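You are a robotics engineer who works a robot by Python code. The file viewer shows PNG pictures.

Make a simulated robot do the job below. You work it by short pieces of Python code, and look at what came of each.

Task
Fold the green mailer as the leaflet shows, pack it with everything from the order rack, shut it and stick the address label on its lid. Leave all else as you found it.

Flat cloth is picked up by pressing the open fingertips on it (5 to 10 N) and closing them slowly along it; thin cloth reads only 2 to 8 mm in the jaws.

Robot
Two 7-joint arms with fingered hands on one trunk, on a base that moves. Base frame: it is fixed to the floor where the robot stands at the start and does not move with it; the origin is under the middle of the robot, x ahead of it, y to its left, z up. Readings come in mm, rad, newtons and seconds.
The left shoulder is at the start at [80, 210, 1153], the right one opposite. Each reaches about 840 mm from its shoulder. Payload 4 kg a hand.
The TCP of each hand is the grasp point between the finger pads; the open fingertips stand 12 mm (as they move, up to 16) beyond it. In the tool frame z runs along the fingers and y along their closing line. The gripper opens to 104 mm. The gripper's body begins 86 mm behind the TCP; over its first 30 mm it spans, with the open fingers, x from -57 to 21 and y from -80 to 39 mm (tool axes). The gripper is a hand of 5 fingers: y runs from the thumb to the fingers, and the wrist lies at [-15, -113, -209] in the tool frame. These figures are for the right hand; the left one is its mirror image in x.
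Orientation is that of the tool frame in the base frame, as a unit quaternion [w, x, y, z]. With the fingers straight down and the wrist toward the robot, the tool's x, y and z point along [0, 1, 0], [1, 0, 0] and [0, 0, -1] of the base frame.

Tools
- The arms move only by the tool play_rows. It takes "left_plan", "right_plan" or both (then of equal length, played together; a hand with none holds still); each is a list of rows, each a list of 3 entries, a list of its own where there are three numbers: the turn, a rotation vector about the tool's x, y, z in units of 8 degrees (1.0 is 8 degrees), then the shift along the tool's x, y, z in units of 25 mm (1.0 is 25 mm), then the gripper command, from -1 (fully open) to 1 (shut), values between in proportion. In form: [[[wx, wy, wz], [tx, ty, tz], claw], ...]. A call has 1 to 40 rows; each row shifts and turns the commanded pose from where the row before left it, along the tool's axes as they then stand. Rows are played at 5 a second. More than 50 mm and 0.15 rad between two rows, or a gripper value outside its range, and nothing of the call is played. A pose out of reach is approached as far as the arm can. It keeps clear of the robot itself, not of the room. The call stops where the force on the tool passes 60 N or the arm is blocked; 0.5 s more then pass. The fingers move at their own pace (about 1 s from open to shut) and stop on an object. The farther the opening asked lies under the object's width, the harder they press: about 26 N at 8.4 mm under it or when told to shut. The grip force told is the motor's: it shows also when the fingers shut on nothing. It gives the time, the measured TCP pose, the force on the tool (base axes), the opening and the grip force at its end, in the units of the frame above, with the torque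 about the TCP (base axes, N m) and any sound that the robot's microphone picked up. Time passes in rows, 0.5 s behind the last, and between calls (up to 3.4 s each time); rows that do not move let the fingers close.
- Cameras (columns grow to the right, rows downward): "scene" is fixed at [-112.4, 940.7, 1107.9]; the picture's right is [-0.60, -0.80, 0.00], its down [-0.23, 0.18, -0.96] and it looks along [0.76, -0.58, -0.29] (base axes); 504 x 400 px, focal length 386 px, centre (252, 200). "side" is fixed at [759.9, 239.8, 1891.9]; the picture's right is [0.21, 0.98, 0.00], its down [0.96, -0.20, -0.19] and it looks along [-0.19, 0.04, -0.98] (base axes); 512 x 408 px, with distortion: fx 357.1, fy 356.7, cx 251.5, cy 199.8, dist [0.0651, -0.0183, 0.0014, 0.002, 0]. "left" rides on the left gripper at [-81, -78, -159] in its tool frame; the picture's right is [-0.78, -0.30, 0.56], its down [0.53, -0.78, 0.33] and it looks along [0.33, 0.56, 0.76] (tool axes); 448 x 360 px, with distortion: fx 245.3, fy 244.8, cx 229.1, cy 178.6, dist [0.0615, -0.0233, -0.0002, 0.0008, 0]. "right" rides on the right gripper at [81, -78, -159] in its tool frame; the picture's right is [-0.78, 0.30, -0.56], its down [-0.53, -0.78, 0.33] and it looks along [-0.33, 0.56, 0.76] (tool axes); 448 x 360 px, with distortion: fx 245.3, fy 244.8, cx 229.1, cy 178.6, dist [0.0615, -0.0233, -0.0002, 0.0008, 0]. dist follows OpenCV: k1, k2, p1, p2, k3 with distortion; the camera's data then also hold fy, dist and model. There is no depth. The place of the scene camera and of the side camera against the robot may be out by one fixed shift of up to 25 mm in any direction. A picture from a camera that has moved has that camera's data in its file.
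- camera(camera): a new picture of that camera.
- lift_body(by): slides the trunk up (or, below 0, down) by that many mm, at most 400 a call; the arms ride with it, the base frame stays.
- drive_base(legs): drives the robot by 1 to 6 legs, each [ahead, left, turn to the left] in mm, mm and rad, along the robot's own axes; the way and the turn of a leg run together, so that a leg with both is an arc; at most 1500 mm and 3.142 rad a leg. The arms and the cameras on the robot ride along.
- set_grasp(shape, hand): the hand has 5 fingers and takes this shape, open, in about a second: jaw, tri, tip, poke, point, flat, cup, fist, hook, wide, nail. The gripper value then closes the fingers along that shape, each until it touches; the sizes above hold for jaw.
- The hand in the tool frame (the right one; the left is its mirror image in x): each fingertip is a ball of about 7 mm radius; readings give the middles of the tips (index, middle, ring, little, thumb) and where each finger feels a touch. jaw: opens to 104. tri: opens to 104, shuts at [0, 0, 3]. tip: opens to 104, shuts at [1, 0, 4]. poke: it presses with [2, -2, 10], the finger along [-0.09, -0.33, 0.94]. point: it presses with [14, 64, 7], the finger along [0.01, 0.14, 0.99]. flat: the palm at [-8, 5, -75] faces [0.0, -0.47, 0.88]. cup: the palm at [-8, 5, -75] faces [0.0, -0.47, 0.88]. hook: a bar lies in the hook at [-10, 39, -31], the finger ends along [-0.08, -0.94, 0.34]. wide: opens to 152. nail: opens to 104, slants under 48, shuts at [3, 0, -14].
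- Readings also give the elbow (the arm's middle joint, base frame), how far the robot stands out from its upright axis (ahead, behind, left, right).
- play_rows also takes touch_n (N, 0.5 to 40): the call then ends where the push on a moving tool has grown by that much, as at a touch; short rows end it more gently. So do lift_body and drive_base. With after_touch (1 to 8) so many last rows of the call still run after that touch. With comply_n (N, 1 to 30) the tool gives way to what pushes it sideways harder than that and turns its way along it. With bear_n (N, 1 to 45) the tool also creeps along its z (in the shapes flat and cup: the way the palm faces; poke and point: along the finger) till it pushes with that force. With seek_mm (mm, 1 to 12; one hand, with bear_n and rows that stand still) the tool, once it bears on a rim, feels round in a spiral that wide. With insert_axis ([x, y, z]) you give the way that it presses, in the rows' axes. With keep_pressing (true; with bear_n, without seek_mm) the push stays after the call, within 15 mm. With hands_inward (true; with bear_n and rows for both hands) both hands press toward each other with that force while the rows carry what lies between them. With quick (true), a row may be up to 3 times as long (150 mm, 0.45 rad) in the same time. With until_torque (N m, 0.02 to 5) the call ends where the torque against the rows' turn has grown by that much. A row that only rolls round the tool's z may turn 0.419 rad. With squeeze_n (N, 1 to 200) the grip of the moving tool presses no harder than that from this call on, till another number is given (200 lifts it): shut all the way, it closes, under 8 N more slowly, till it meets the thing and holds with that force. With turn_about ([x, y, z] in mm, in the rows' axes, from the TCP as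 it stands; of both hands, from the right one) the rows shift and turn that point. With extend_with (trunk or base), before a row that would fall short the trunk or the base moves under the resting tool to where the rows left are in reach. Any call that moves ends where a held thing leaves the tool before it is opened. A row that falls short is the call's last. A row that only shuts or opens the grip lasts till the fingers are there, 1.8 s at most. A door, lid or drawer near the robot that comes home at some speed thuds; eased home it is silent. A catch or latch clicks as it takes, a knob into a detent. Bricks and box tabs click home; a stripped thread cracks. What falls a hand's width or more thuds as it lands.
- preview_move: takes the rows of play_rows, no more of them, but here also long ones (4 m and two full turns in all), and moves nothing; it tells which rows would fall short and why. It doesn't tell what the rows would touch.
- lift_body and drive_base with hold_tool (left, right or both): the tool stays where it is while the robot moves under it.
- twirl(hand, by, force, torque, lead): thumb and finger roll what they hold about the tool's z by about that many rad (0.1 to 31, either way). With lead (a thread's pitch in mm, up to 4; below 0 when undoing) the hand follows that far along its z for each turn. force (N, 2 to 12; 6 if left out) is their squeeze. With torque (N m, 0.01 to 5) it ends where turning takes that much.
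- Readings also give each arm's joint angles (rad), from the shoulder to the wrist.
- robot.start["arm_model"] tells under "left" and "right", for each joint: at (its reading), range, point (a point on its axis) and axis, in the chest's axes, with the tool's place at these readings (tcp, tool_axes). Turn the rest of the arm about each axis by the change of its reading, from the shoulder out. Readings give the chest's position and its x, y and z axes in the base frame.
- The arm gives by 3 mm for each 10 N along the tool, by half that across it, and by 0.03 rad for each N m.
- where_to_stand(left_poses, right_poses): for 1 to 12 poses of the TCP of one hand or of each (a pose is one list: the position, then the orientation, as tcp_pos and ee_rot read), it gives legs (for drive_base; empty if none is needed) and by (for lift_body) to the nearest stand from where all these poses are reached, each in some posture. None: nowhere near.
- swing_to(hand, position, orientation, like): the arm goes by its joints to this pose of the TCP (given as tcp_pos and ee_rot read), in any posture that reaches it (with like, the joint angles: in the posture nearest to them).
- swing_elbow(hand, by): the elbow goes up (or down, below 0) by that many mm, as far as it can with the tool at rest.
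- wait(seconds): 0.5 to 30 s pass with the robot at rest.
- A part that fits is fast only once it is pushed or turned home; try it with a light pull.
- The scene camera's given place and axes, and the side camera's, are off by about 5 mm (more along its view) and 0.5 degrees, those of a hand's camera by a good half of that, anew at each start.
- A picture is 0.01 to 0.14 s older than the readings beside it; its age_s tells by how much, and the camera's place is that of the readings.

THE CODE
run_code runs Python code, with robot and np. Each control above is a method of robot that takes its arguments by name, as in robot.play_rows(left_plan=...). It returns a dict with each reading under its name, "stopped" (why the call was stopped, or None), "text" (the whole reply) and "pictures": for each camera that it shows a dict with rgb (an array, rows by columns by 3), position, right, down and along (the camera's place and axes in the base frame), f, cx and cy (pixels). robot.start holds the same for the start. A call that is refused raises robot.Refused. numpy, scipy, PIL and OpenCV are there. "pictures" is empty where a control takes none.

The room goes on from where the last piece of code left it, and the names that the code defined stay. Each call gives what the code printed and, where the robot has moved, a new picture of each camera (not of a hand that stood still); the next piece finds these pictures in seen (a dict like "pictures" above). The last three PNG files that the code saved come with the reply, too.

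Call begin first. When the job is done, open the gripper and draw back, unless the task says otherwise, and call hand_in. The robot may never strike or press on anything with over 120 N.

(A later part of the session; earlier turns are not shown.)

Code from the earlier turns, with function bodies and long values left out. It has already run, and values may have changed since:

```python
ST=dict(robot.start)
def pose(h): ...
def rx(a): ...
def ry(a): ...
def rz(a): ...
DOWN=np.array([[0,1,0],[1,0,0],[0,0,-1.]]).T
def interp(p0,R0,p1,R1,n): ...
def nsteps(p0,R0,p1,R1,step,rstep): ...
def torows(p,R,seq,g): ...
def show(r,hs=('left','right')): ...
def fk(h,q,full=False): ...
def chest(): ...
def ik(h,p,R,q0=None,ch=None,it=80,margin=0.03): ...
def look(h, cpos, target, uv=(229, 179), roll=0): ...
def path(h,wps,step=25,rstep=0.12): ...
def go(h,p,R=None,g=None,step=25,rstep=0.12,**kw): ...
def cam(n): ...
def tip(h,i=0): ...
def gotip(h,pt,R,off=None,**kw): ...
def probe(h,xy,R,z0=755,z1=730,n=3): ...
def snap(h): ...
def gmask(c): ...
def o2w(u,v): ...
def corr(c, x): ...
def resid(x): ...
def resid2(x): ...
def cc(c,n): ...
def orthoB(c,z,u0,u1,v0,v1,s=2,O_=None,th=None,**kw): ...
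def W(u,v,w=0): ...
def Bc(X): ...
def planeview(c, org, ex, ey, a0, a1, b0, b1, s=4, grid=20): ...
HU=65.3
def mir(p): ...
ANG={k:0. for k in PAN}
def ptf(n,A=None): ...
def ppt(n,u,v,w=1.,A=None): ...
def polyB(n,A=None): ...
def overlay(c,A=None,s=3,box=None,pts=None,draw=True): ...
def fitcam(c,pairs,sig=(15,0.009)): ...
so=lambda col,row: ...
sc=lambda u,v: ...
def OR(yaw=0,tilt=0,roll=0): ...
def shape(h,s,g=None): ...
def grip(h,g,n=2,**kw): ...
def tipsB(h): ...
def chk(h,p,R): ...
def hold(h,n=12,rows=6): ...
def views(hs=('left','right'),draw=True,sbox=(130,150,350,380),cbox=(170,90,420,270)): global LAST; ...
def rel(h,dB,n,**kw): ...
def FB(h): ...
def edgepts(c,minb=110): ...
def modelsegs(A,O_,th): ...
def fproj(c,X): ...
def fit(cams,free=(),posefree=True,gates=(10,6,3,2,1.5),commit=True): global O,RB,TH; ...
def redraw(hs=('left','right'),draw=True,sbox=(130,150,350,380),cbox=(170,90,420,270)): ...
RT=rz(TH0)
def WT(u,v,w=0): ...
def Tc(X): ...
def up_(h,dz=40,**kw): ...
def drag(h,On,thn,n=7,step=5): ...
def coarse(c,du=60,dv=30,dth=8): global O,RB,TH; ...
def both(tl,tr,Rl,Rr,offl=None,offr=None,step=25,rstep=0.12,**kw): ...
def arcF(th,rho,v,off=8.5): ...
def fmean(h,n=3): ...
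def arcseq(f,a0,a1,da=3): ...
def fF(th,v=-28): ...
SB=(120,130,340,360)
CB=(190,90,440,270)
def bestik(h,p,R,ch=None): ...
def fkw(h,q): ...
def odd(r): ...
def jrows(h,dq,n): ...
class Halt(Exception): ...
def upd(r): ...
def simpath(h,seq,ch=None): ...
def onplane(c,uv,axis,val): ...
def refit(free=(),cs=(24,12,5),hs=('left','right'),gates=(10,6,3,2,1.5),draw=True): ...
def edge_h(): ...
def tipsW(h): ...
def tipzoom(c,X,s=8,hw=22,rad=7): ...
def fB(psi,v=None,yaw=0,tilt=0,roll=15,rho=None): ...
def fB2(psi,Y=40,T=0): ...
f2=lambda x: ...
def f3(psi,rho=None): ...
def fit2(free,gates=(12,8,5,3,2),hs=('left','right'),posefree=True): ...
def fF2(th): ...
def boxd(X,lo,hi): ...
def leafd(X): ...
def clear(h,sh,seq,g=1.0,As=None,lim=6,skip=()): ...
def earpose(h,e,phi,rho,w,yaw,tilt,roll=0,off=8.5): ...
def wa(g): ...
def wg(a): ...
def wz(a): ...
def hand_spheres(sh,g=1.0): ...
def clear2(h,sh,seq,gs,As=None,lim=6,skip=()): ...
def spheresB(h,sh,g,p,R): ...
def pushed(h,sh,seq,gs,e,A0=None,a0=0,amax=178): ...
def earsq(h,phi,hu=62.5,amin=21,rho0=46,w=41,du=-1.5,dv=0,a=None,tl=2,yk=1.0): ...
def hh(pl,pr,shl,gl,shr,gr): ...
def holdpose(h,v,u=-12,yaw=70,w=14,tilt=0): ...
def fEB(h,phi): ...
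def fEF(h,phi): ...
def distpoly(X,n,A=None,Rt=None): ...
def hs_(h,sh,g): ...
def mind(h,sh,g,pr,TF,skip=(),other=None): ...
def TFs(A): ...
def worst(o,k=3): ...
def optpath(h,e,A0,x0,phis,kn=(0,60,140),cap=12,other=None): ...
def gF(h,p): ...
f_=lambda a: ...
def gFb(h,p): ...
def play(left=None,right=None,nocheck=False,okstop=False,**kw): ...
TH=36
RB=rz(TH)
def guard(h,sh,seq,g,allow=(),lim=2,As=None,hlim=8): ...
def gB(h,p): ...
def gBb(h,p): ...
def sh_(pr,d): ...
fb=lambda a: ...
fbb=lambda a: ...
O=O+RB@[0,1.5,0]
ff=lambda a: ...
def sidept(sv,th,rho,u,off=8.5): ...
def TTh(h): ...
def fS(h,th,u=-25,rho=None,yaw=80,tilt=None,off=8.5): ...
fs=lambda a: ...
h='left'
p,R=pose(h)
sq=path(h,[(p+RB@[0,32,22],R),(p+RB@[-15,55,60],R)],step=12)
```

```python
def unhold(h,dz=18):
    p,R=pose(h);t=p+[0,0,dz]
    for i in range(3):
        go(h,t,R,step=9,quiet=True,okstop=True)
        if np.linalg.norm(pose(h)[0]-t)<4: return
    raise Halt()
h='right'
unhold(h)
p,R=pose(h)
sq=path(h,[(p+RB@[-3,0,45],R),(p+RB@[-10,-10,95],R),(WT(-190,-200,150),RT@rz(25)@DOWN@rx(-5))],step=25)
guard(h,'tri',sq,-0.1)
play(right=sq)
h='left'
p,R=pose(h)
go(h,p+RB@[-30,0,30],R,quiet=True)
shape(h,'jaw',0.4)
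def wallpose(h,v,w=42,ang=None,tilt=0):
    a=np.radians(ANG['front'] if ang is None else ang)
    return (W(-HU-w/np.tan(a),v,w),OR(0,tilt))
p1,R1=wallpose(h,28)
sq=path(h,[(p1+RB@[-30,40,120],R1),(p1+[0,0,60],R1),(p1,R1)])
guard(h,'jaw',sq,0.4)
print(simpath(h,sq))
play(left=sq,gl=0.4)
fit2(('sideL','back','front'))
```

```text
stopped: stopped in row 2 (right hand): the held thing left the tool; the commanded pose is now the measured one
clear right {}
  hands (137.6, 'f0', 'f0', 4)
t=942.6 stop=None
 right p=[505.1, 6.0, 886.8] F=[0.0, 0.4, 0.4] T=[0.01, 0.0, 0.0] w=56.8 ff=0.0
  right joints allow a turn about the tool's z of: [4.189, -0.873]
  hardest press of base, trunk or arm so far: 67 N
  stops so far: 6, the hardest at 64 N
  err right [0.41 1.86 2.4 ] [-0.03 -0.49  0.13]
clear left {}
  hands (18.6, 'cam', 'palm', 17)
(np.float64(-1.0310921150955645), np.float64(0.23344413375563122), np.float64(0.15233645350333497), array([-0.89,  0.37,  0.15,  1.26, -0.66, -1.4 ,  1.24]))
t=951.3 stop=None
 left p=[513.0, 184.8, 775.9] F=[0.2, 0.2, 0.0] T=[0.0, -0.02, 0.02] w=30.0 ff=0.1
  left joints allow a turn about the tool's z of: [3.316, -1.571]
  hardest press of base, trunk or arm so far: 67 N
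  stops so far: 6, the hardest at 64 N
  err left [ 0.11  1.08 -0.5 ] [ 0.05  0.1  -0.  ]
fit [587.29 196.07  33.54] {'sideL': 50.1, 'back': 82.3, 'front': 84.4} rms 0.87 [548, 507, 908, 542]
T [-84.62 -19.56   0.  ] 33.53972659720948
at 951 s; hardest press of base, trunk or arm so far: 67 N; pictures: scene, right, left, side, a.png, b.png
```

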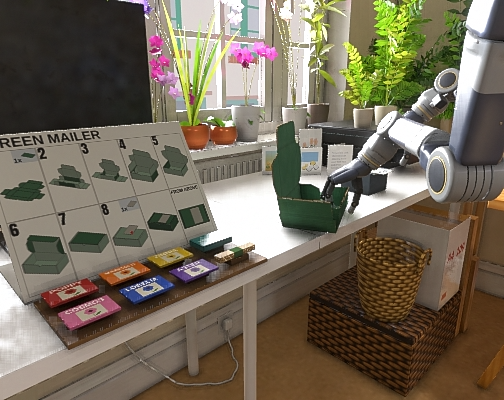

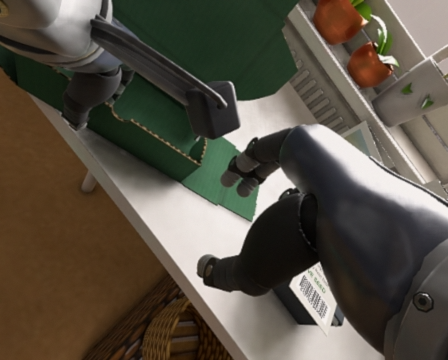

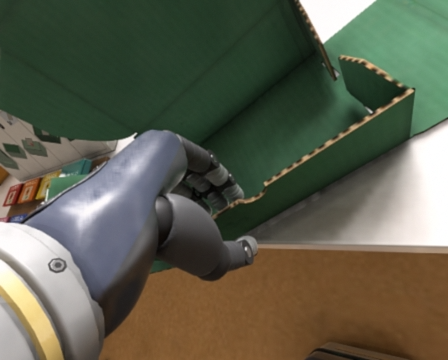

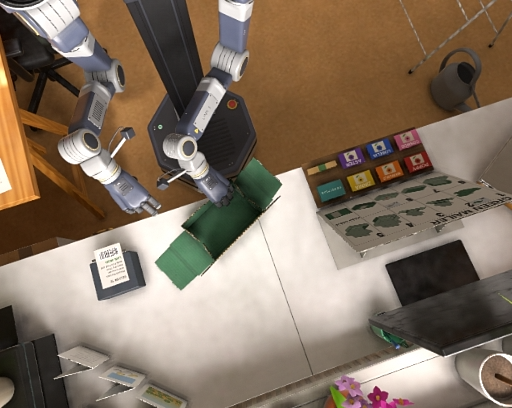

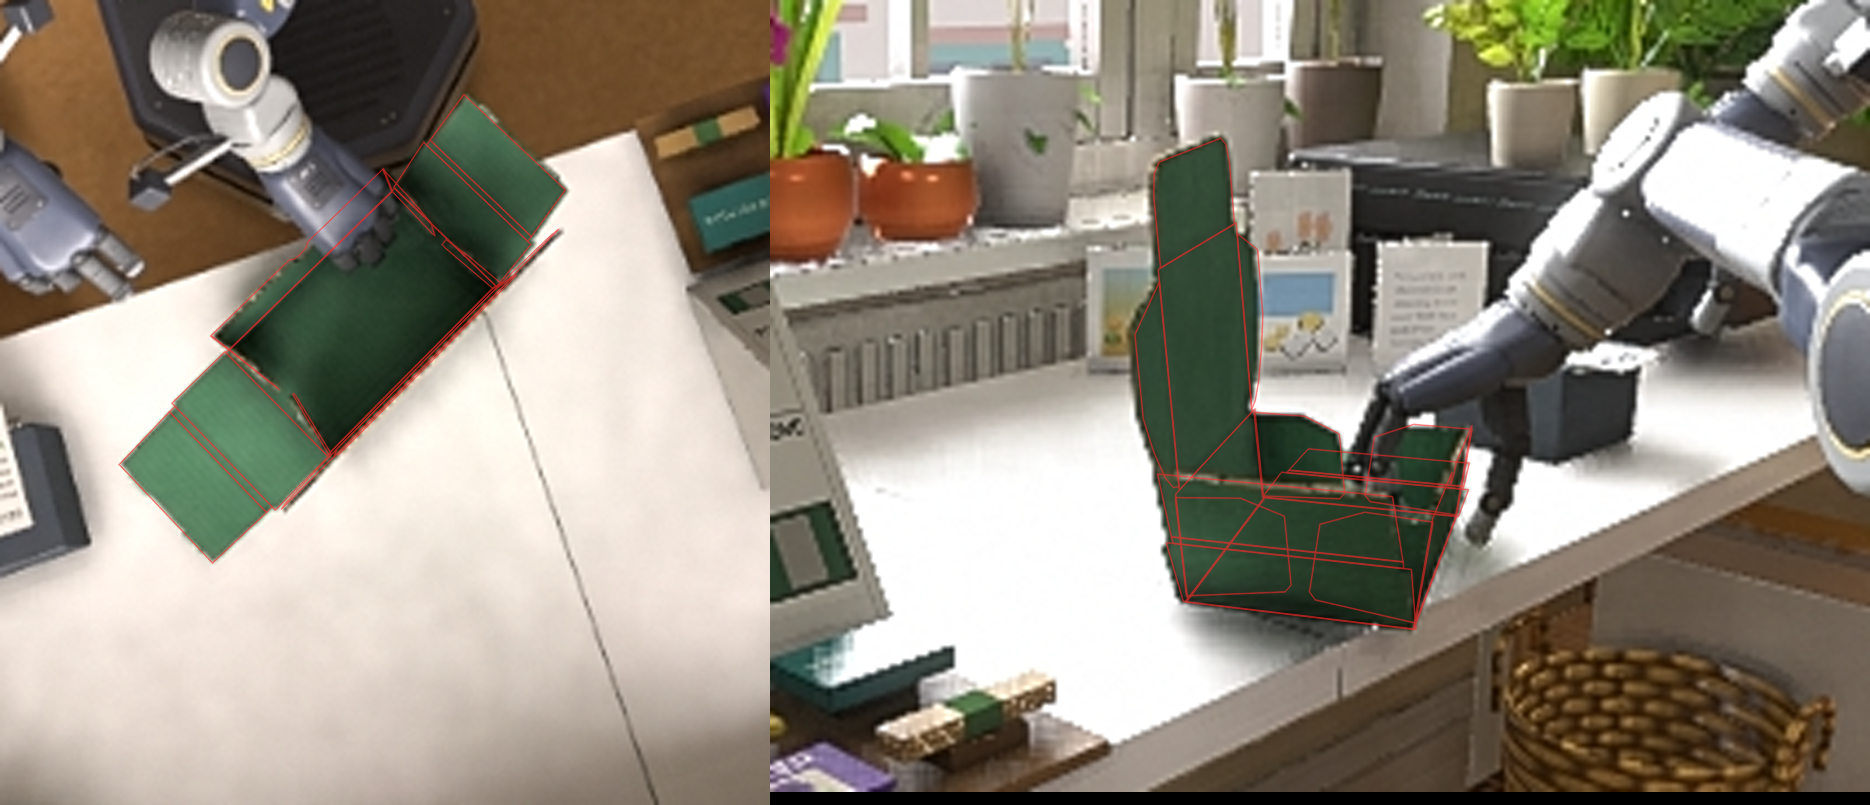

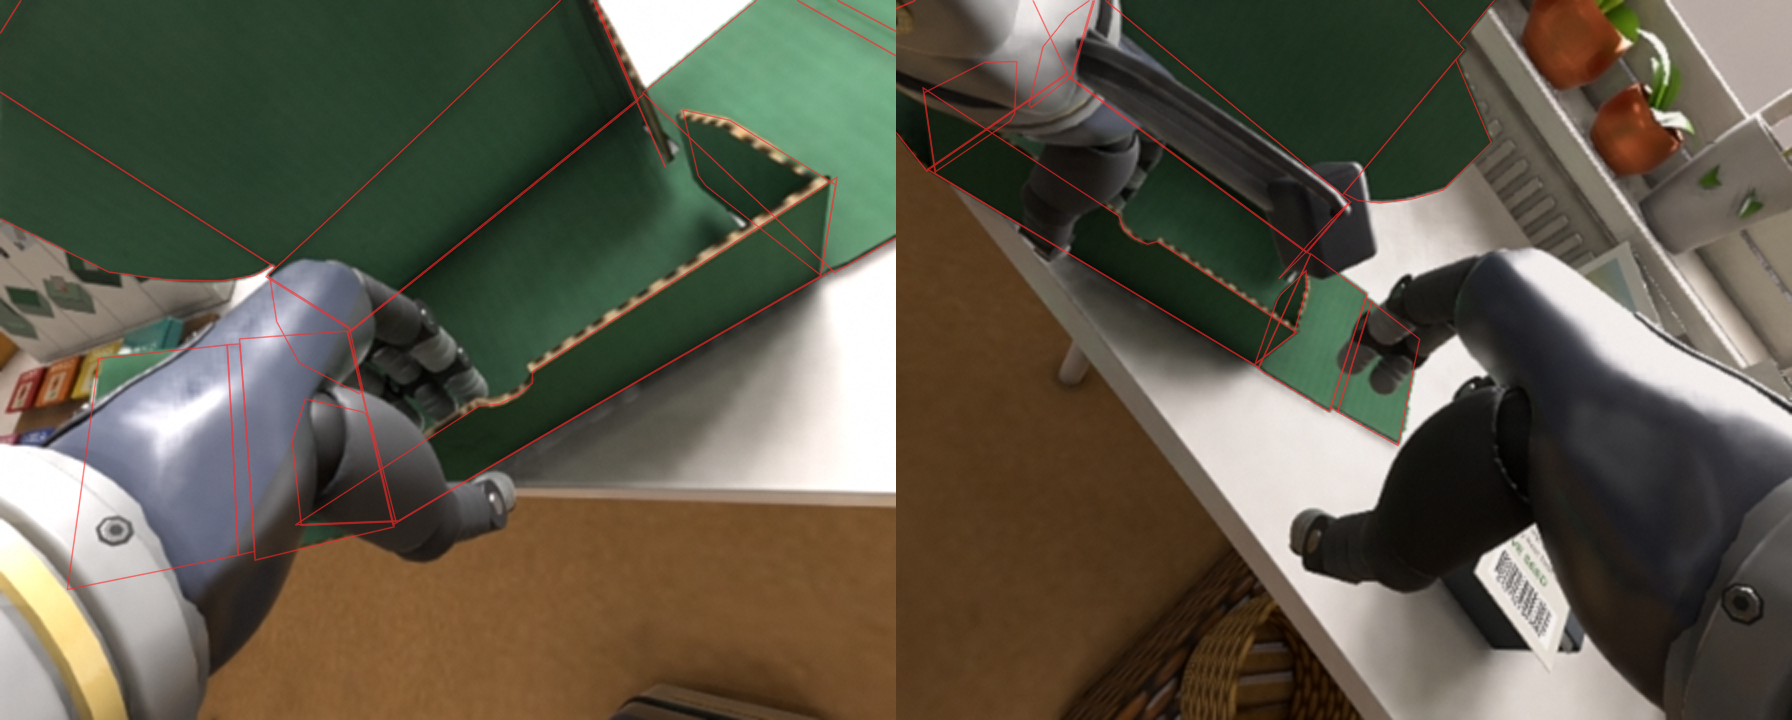

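```python
def carry(h,On,thn,step=12,dth=4,dz=0,**kw):
    global O,TH,RB
    p,R=pose(h);pb=Bc(p);Rb=RB.T@R
    n=int(max(np.ceil(np.linalg.norm(On-O)/step),np.ceil(abs(thn-TH)/dth),1));sq=[]
    for k in range(1,n+1):
        s=k/n;Rk=rz(TH+(thn-TH)*s);Ok=O+(On-O)*s
        sq.append((Ok+Rk@pb+[0,0,dz],Rk@Rb))
    r=play(**{h:sq},**kw)
    O=np.array(On,float);TH=thn;RB=rz(TH);return r
h='left'
r=grip(h,1,2,squeeze_n=12);print(r['stopped'],ST['left_width'],ST['left_finger_force'],FB(h),ST.get('left_touch'))
carry(h,WT(-86,0,0),7)
print(FB(h))
carry(h,WT(-86,10,0),-20)
refit(('sideL','back','front'),cs=(12,12,4))
```

```text
None 0.0 11.7 [-1.   -0.42  0.6 ] [[-6.2, -0.8, 5.6], [9.4, -1.8, 3.9], [26.5, -4.4, 0.7], None, [-0.6, -3.8, 1.4]]
t=955.0 stop=None
 left p=[510.2, 238.1, 776.9] F=[-0.2, 0.5, -0.1] T=[-0.01, 0.03, 0.02] w=0.0 ff=12.3
  left_touch: [[-7.8, -0.9, 3.7], [10.2, -3.0, 2.8], [26.8, -4.5, 0.3], None, [0.0, -4.2, 3.6]]
  left joints allow a turn about the tool's z of: [3.491, -2.443]
  hardest press of base, trunk or arm so far: 67 N
  stops so far: 6, the hardest at 64 N
  err left [-1.71 -0.51  1.1 ] [-0.02  0.02  0.15]
[-0.14  0.52 -0.1 ]
t=957.0 stop=None
 left p=[527.4, 278.4, 777.4] F=[0.3, 0.6, -0.1] T=[0.01, 0.01, 0.01] w=0.0 ff=12.0
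  left_touch: [[-7.9, -0.8, 3.6], [10.6, -3.0, 2.9], [27.0, -5.6, -0.1], None, [-1.1, -4.5, 3.6]]
  left joints allow a turn about the tool's z of: [2.793, -3.142]
  hardest press of base, trunk or arm so far: 67 N
  stops so far: 6, the hardest at 64 N
  err left [ 0.08 -0.44  0.5 ] [-0.   -0.39 -0.42]
fit [583.2  230.71 -13.89] {'sideL': 49.2, 'back': 83.5, 'front': 89.2} rms 0.65 [308, 671, 579, 503]
T [-84.46  15.32   0.  ] -13.894905497891745
at 957 s; hardest press of base, trunk or arm so far: 67 N; pictures: scene, left, side, a.png, b.png
```

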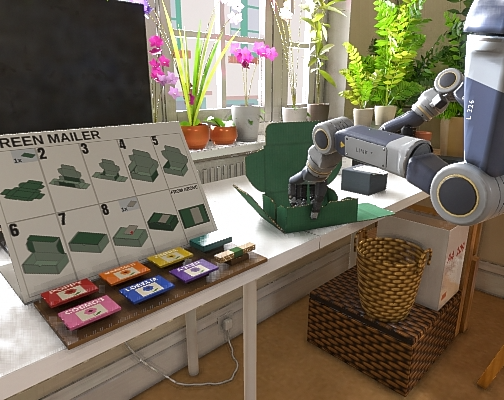

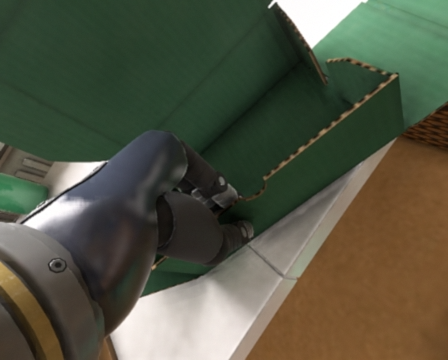

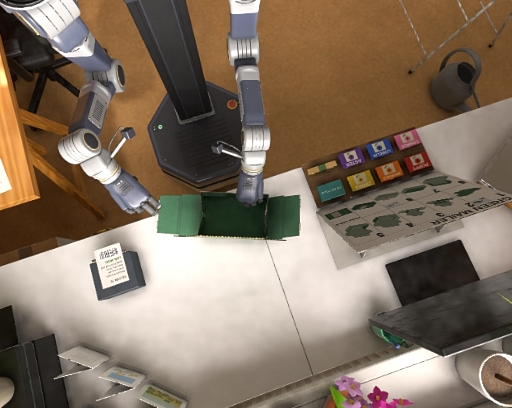

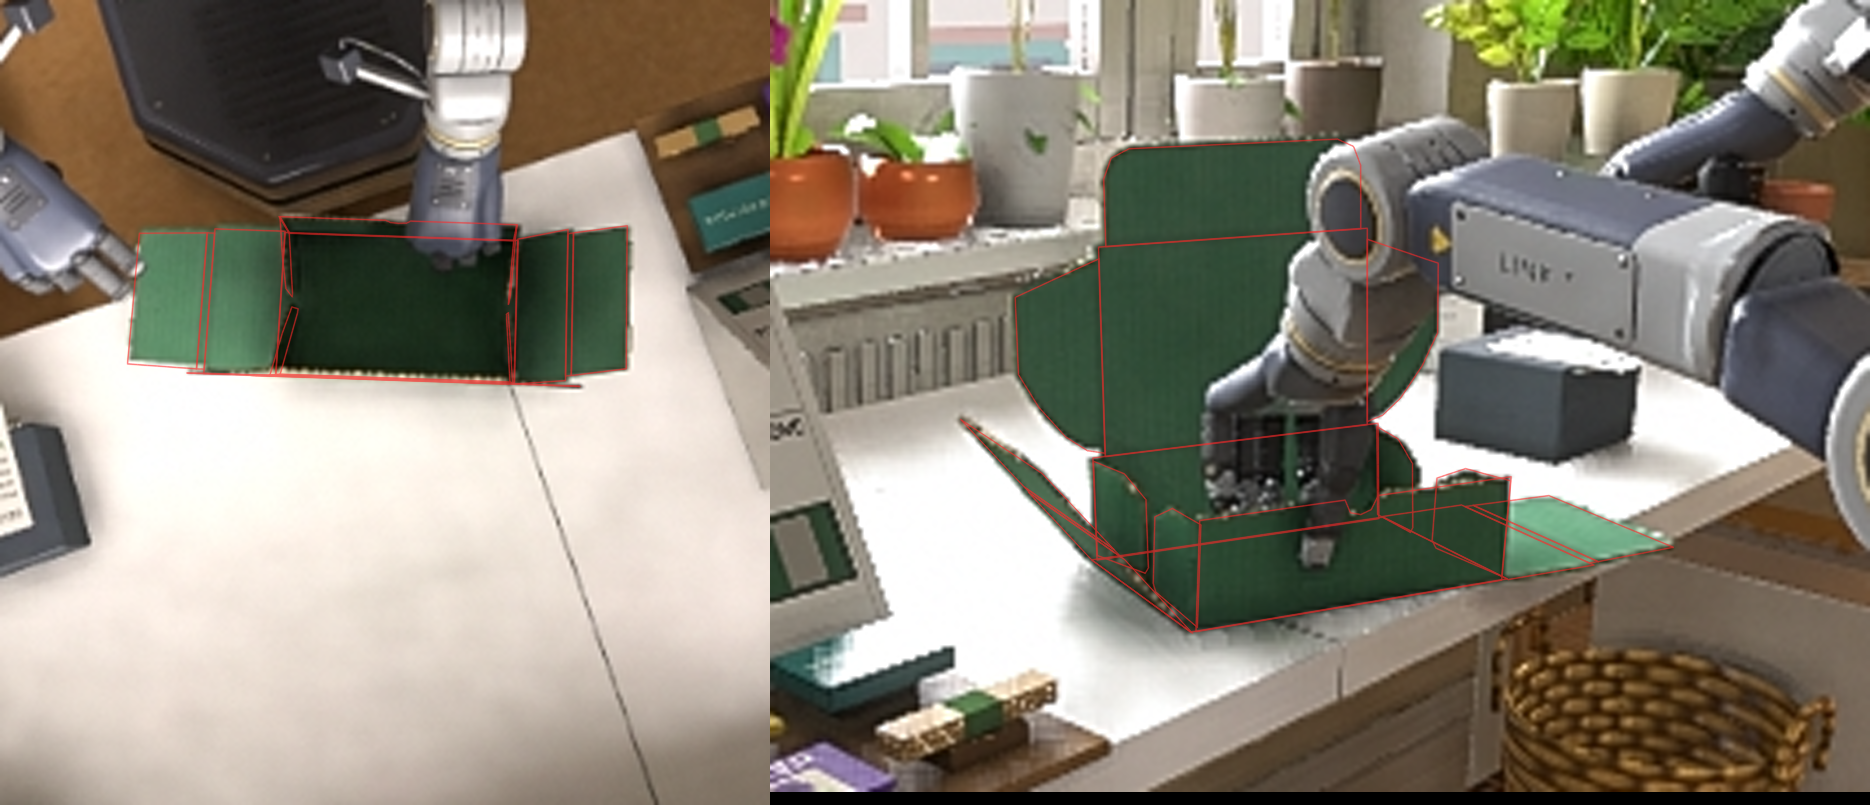

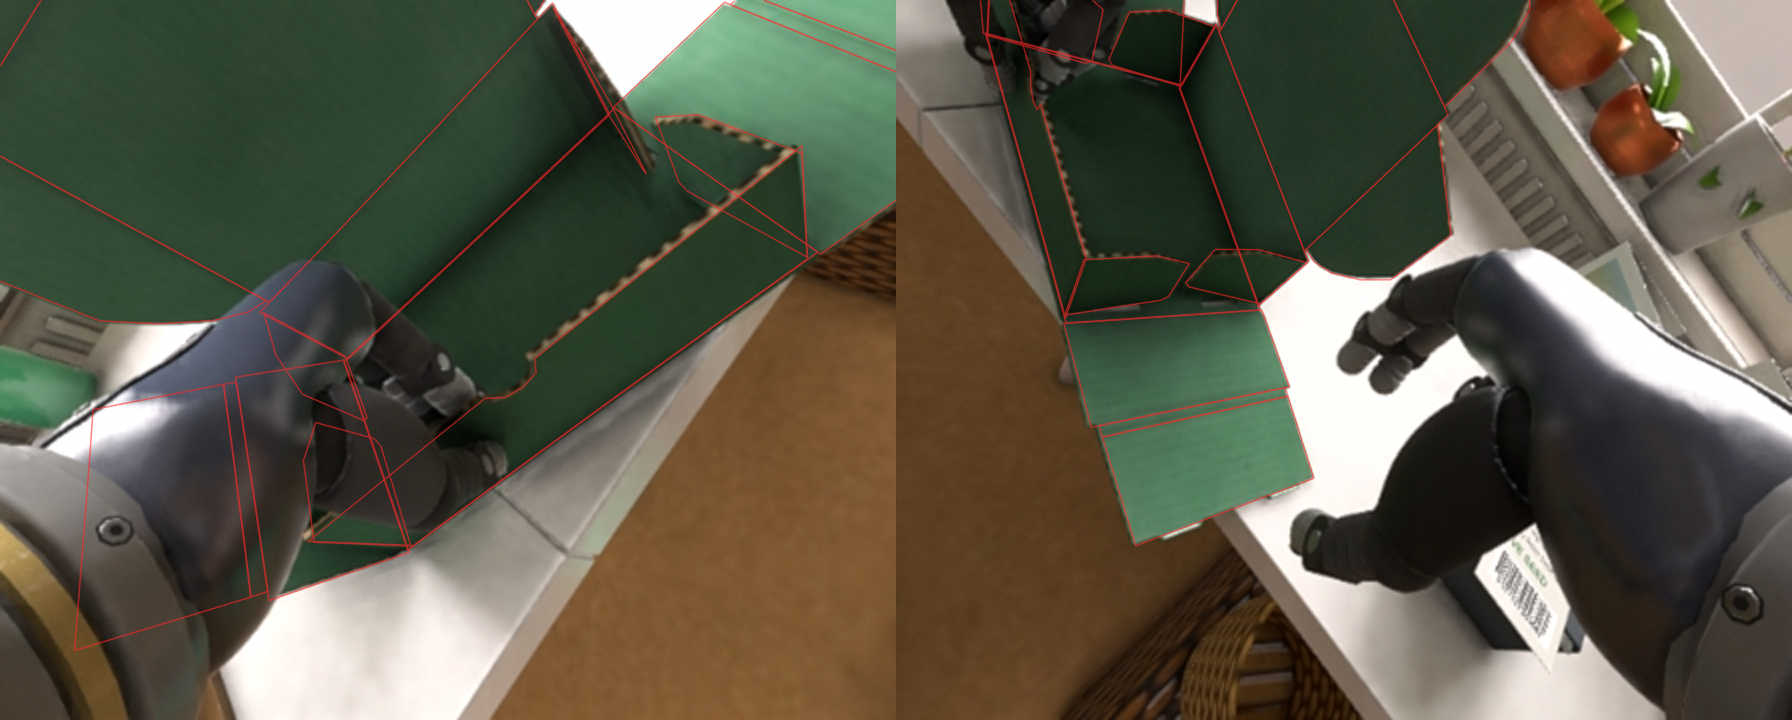

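```python
carry('left',WT(-88,15,0),-20,dz=-1.0,quiet=True)
h='right'
shape(h,'jaw');shape(h,'nail',0.15)
fit2(('sideL','back','front'))
p0,R0=fS(h,0,rho=152,off=12)
p1,R1=fS(h,0,rho=122,off=12)
sq=path(h,[(p0+[0,0,70],R0),(p0,R0),(p1,R1)],step=18)
guard(h,'nail',sq,0.15)
fsr=lambda a:fS('right',a,rho=np.interp(a,[0,15,90],[121,118,114]))
s2=arcseq(fsr,-2,94,4)
guard(h,'nail',s2,0.15,allow=('inR',),As=[{**ANG,'sideR':min(a,90),'rollR':3} for a in np.linspace(2,94,len(s2))],hlim=6)
print(simpath(h,sq+s2))
play(right=sq,gr=0.15)
print(tipsB(h))
views(('left','right'),True,SB,CB)
```

```text
fit [579.29 230.3  -20.24] {'sideL': 48.0, 'back': 84.4, 'front': 88.9} rms 0.84 [342, 618, 690, 478]
T [-88.39  15.38   0.  ] -20.242487778952928
clear right {('thumbtip', 'inR'): (3.3, 11), ('thumb', 'inR'): (4.2, 11)}
  hands (175.4, 'f0', 'f0', 11)
clear right {('thumb', 'inR'): (3.2, 0), ('thumbtip', 'inR'): (-5.6, 23), ('f2', 'inR'): (5.3, 22)}
  hands (34.6, 'f0', 'palm', 23)
(np.float64(-1.1950412147440324), np.float64(0.6045094986171), np.float64(0.15230906329533894), array([-0.7 ,  0.29,  0.68,  1.58,  0.39, -1.35, -0.92]))
t=964.4 stop=None
 right p=[492.9, 50.1, 726.8] F=[-0.1, 0.1, -0.7] T=[0.01, -0.03, -0.01] w=43.2 ff=0.1
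  left_touch: [[-4.8, 0.4, 4.5], [10.3, -2.1, 4.1], [26.5, -5.9, 0.2], None, [0.1, -3.7, 3.1]]
  right joints allow a turn about the tool's z of: [0.873, -1.571]
  hardest press of base, trunk or arm so far: 67 N
  stops so far: 6, the hardest at 64 N
  err right [-1.56 -1.97 -0.04] [-0.02  0.38 -0.05]
[[ -17.72 -181.63   20.03]
 [ -14.76 -228.26   30.19]
 [  -0.04 -237.65   35.38]
 [  11.13 -243.54   40.57]
 [ -25.11 -231.52   -9.69]]
at 964 s; hardest press of base, trunk or arm so far: 67 N; pictures: scene, right, left, side, a.png, b.png
```

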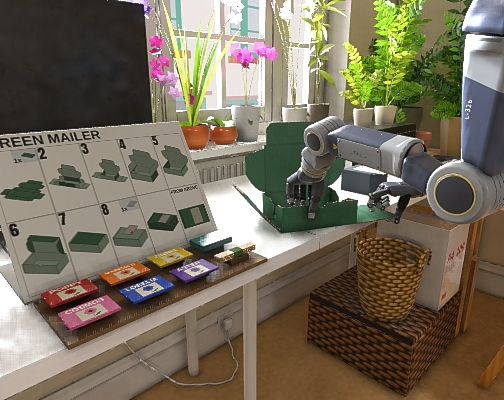

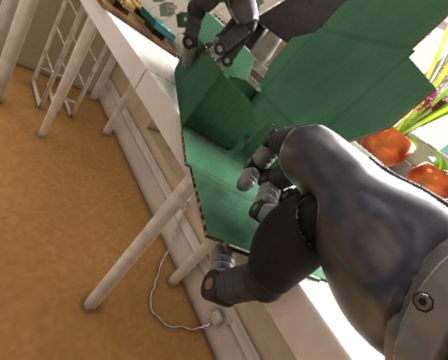

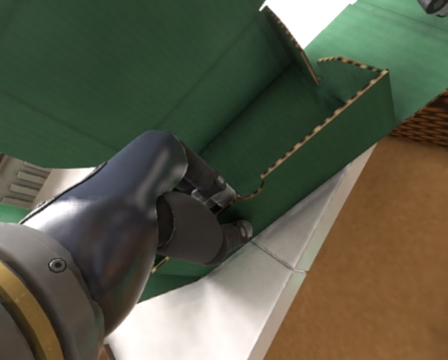

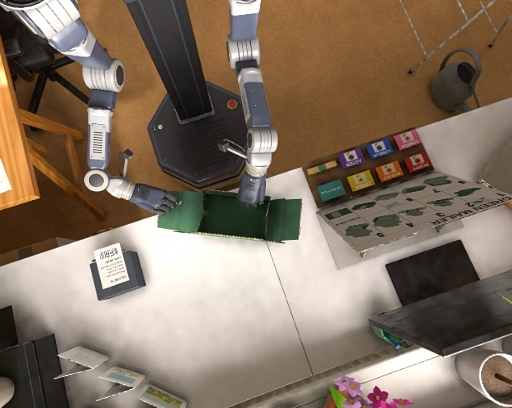

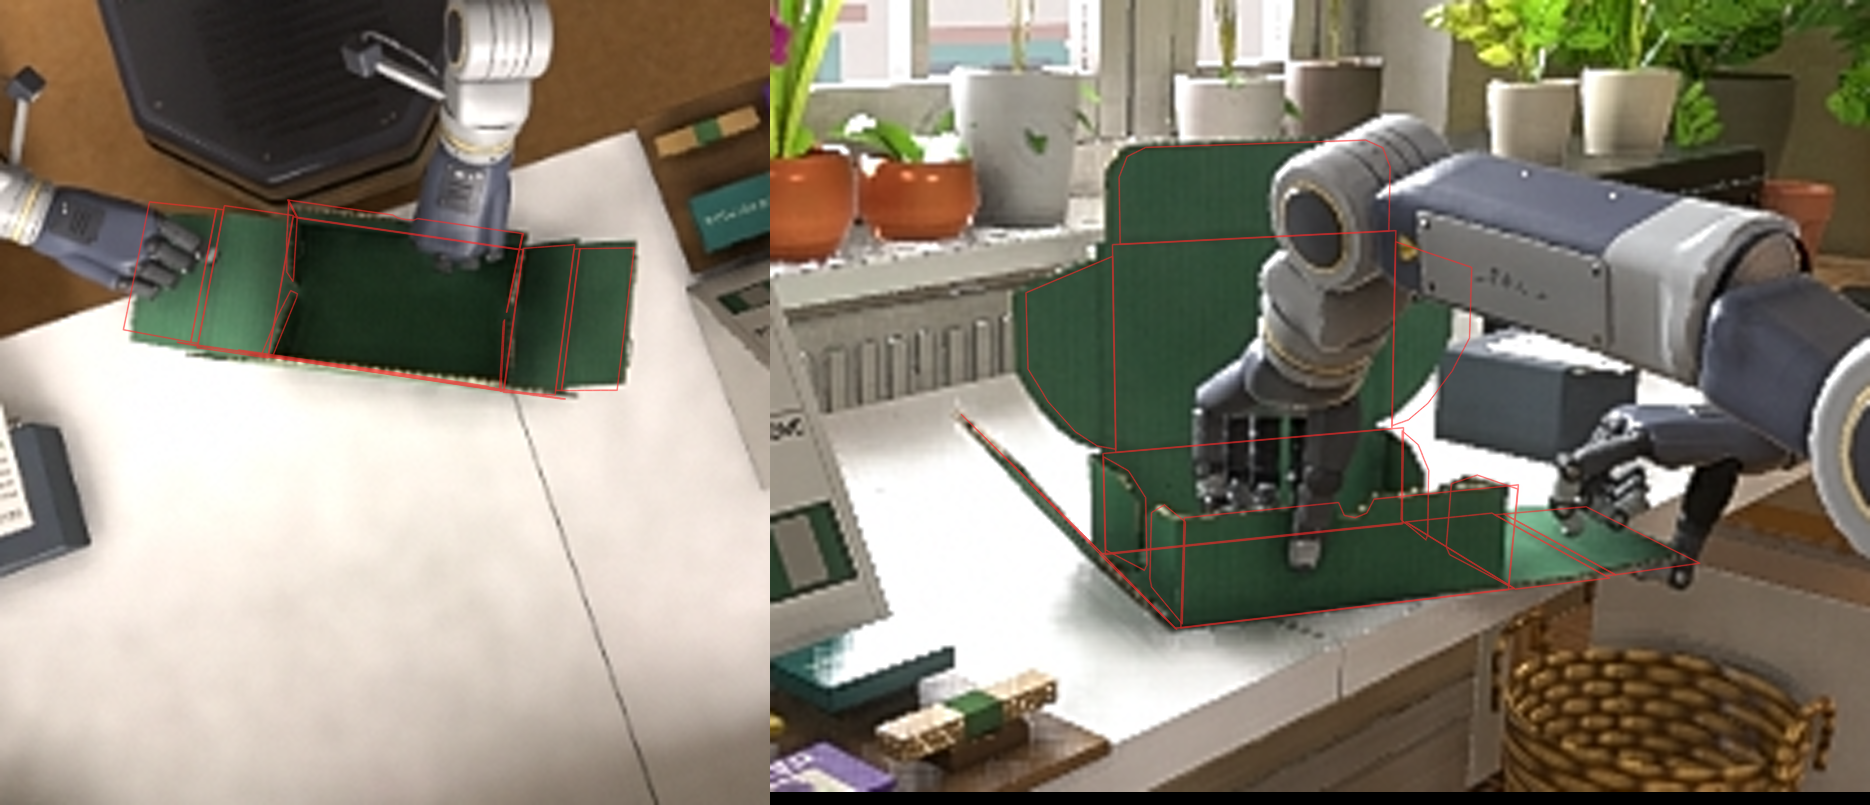

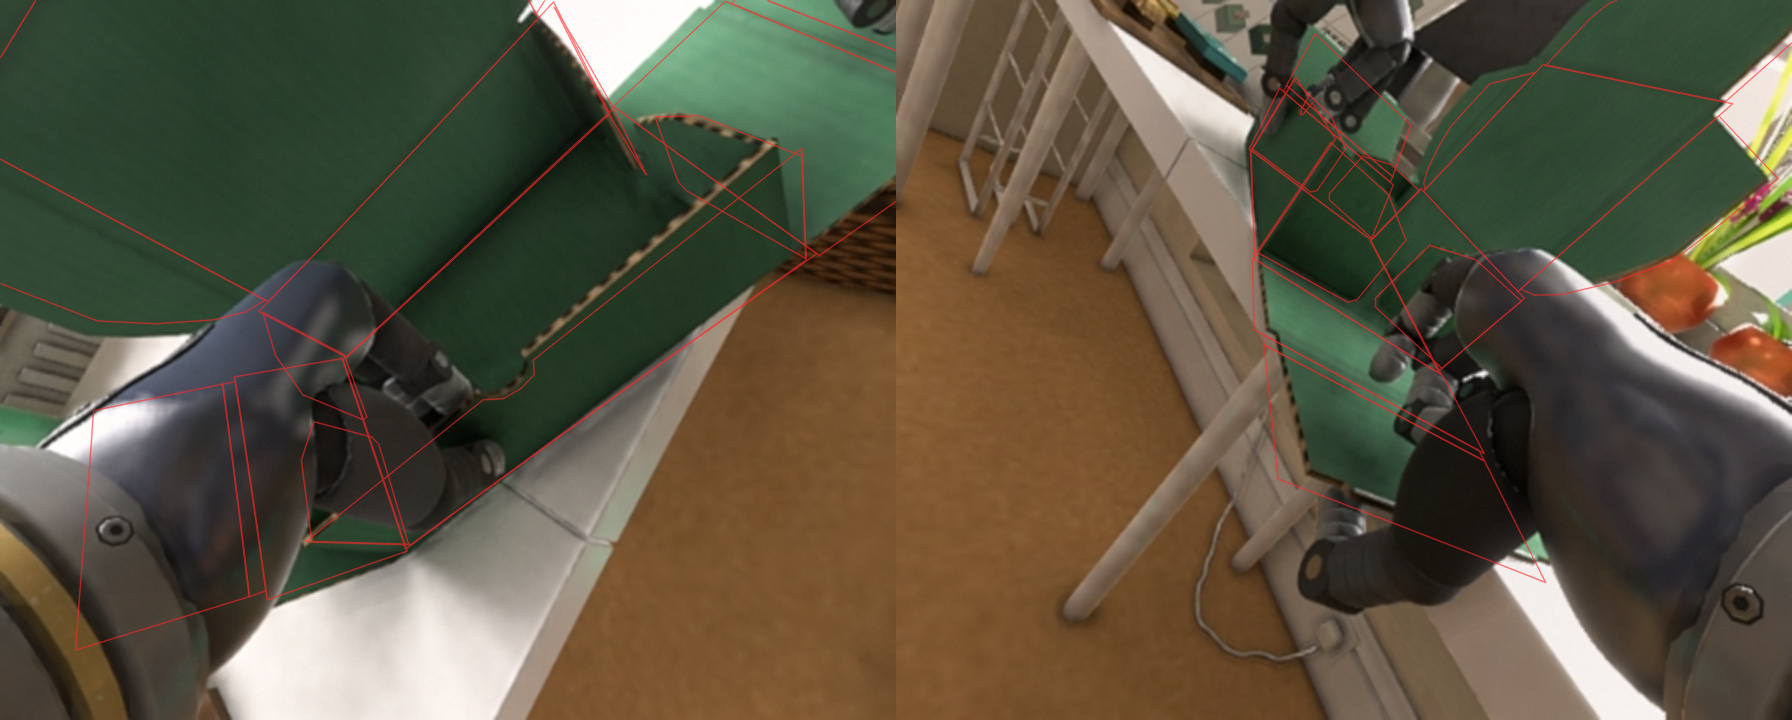

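```python
refit(('sideL','back','front'),cs=(10,10,4))
print(tipsB('right'));print(tipsB('left'));print(ST.get('right_touch'),ST['left_force'])
```

```text
fit [581.28 233.33 -18.17] {'sideL': 49.7, 'back': 85.0, 'front': 90.5} rms 0.67 [322, 512, 697, 224]
T [-86.05  18.15   0.  ] -18.168593166336674
[[ -25.22 -184.37   20.03]
 [ -23.95 -231.07   30.19]
 [  -9.58 -240.99   35.38]
 [   1.37 -247.28   40.57]
 [ -34.41 -233.96   -9.69]]
[[-60.97  24.77  37.28]
 [-59.27  41.2   38.73]
 [-59.13  58.04  42.27]
 [-55.17  74.71  53.92]
 [-72.24  32.68  39.71]]
None [0.0, -0.6, 0.0]
at 964 s; hardest press of base, trunk or arm so far: 67 N; pictures: a.png, b.png
```

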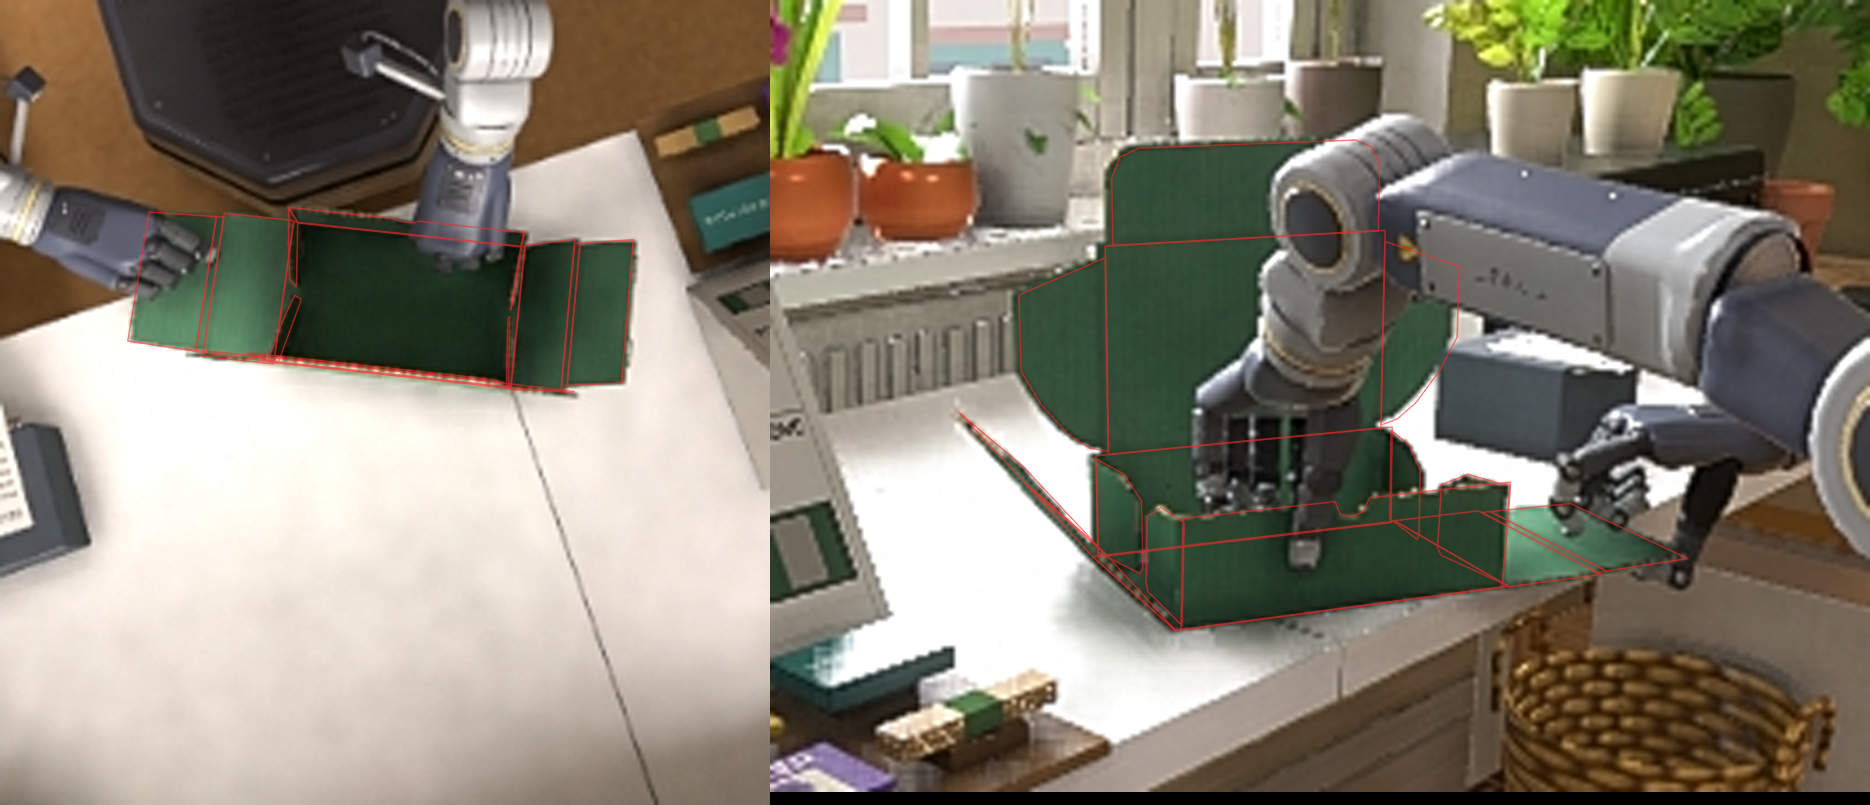

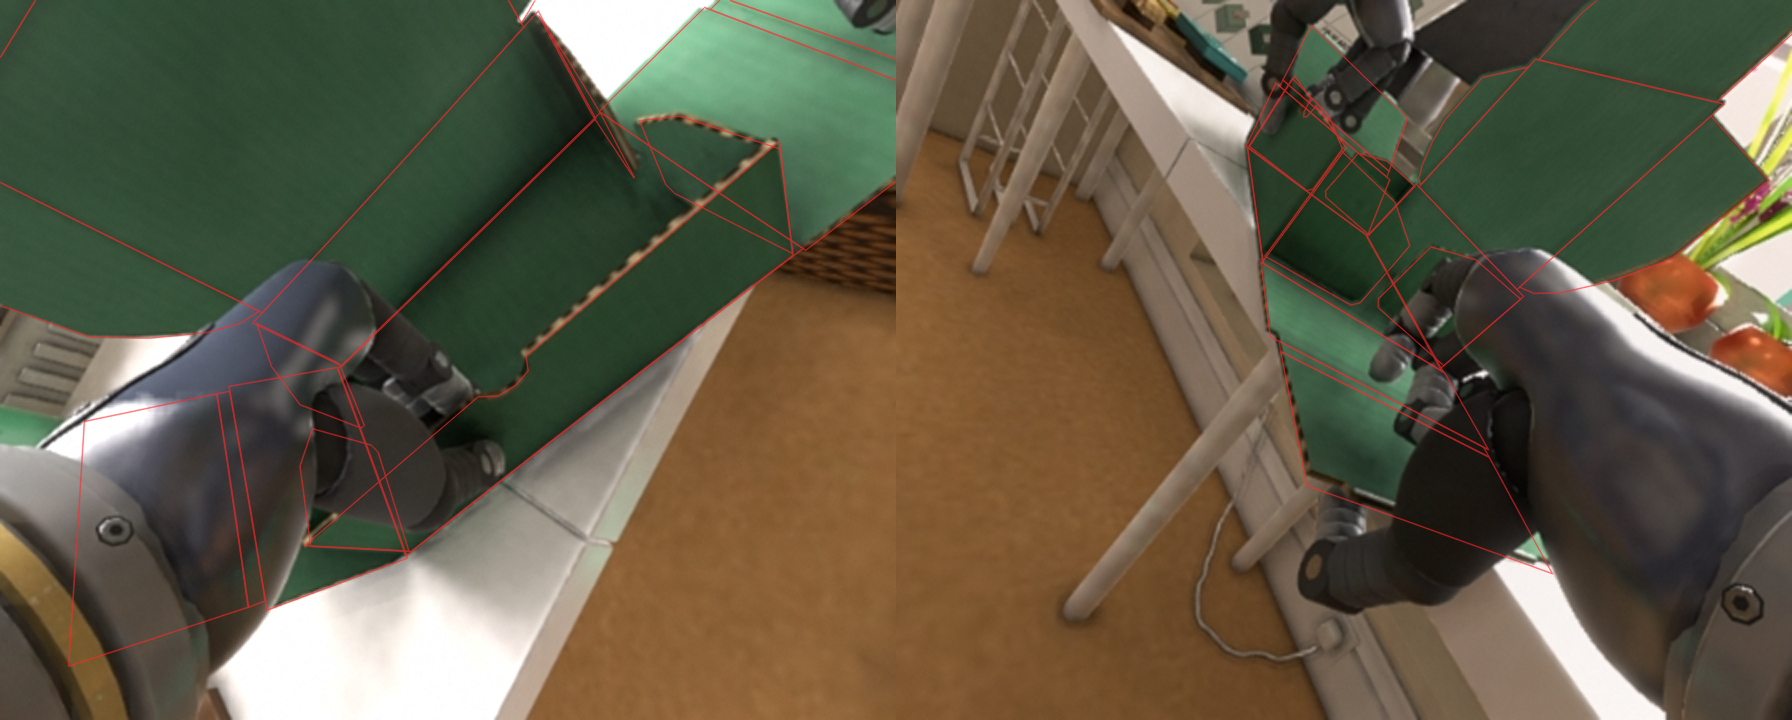

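```python
r=grip('left',1,2,squeeze_n=24);print(ST['left_finger_force'])
h='right'
fsr=lambda a:fS('right',a,u=-29,rho=np.interp(a,[0,15,90],[120,117,114]))
go(h,*fS(h,0,u=-30,rho=121,off=12),quiet=True,step=4)
for a0,a1 in((-2,15),(15,45)):
    play(right=arcseq(fsr,a0,a1,3),quiet=True);print(a1,tipsB(h)[4],FB(h),ST.get('right_touch'),FB('left'))
ANG['sideR']=42;ANG['rollR']=5
fit2(('sideR','rollR','back','front'))
```

```text
24.6
15 [ -28.58 -224.39   21.89] [-0.13 -0.88 -1.2 ] [None, None, None, None, [2.1, -25.1, -20.3]] [-0.03  1.36  0.8 ]
45 [ -27.29 -192.76   81.16] [-0.03 -0.54 -0.4 ] [None, None, None, None, [2.5, -24.4, -17.3]] [-0.41  0.92  1.2 ]
fit [581.47 233.7  -17.62] {'sideR': 44.7, 'rollR': -1.3, 'back': 86.3, 'front': 92.0} rms 0.92 [518, 565, 1024, 227]
T [-85.81  18.49   0.  ] -17.623501807647223
at 971 s; hardest press of base, trunk or arm so far: 67 N; pictures: scene, right, side, a.png, b.png
```

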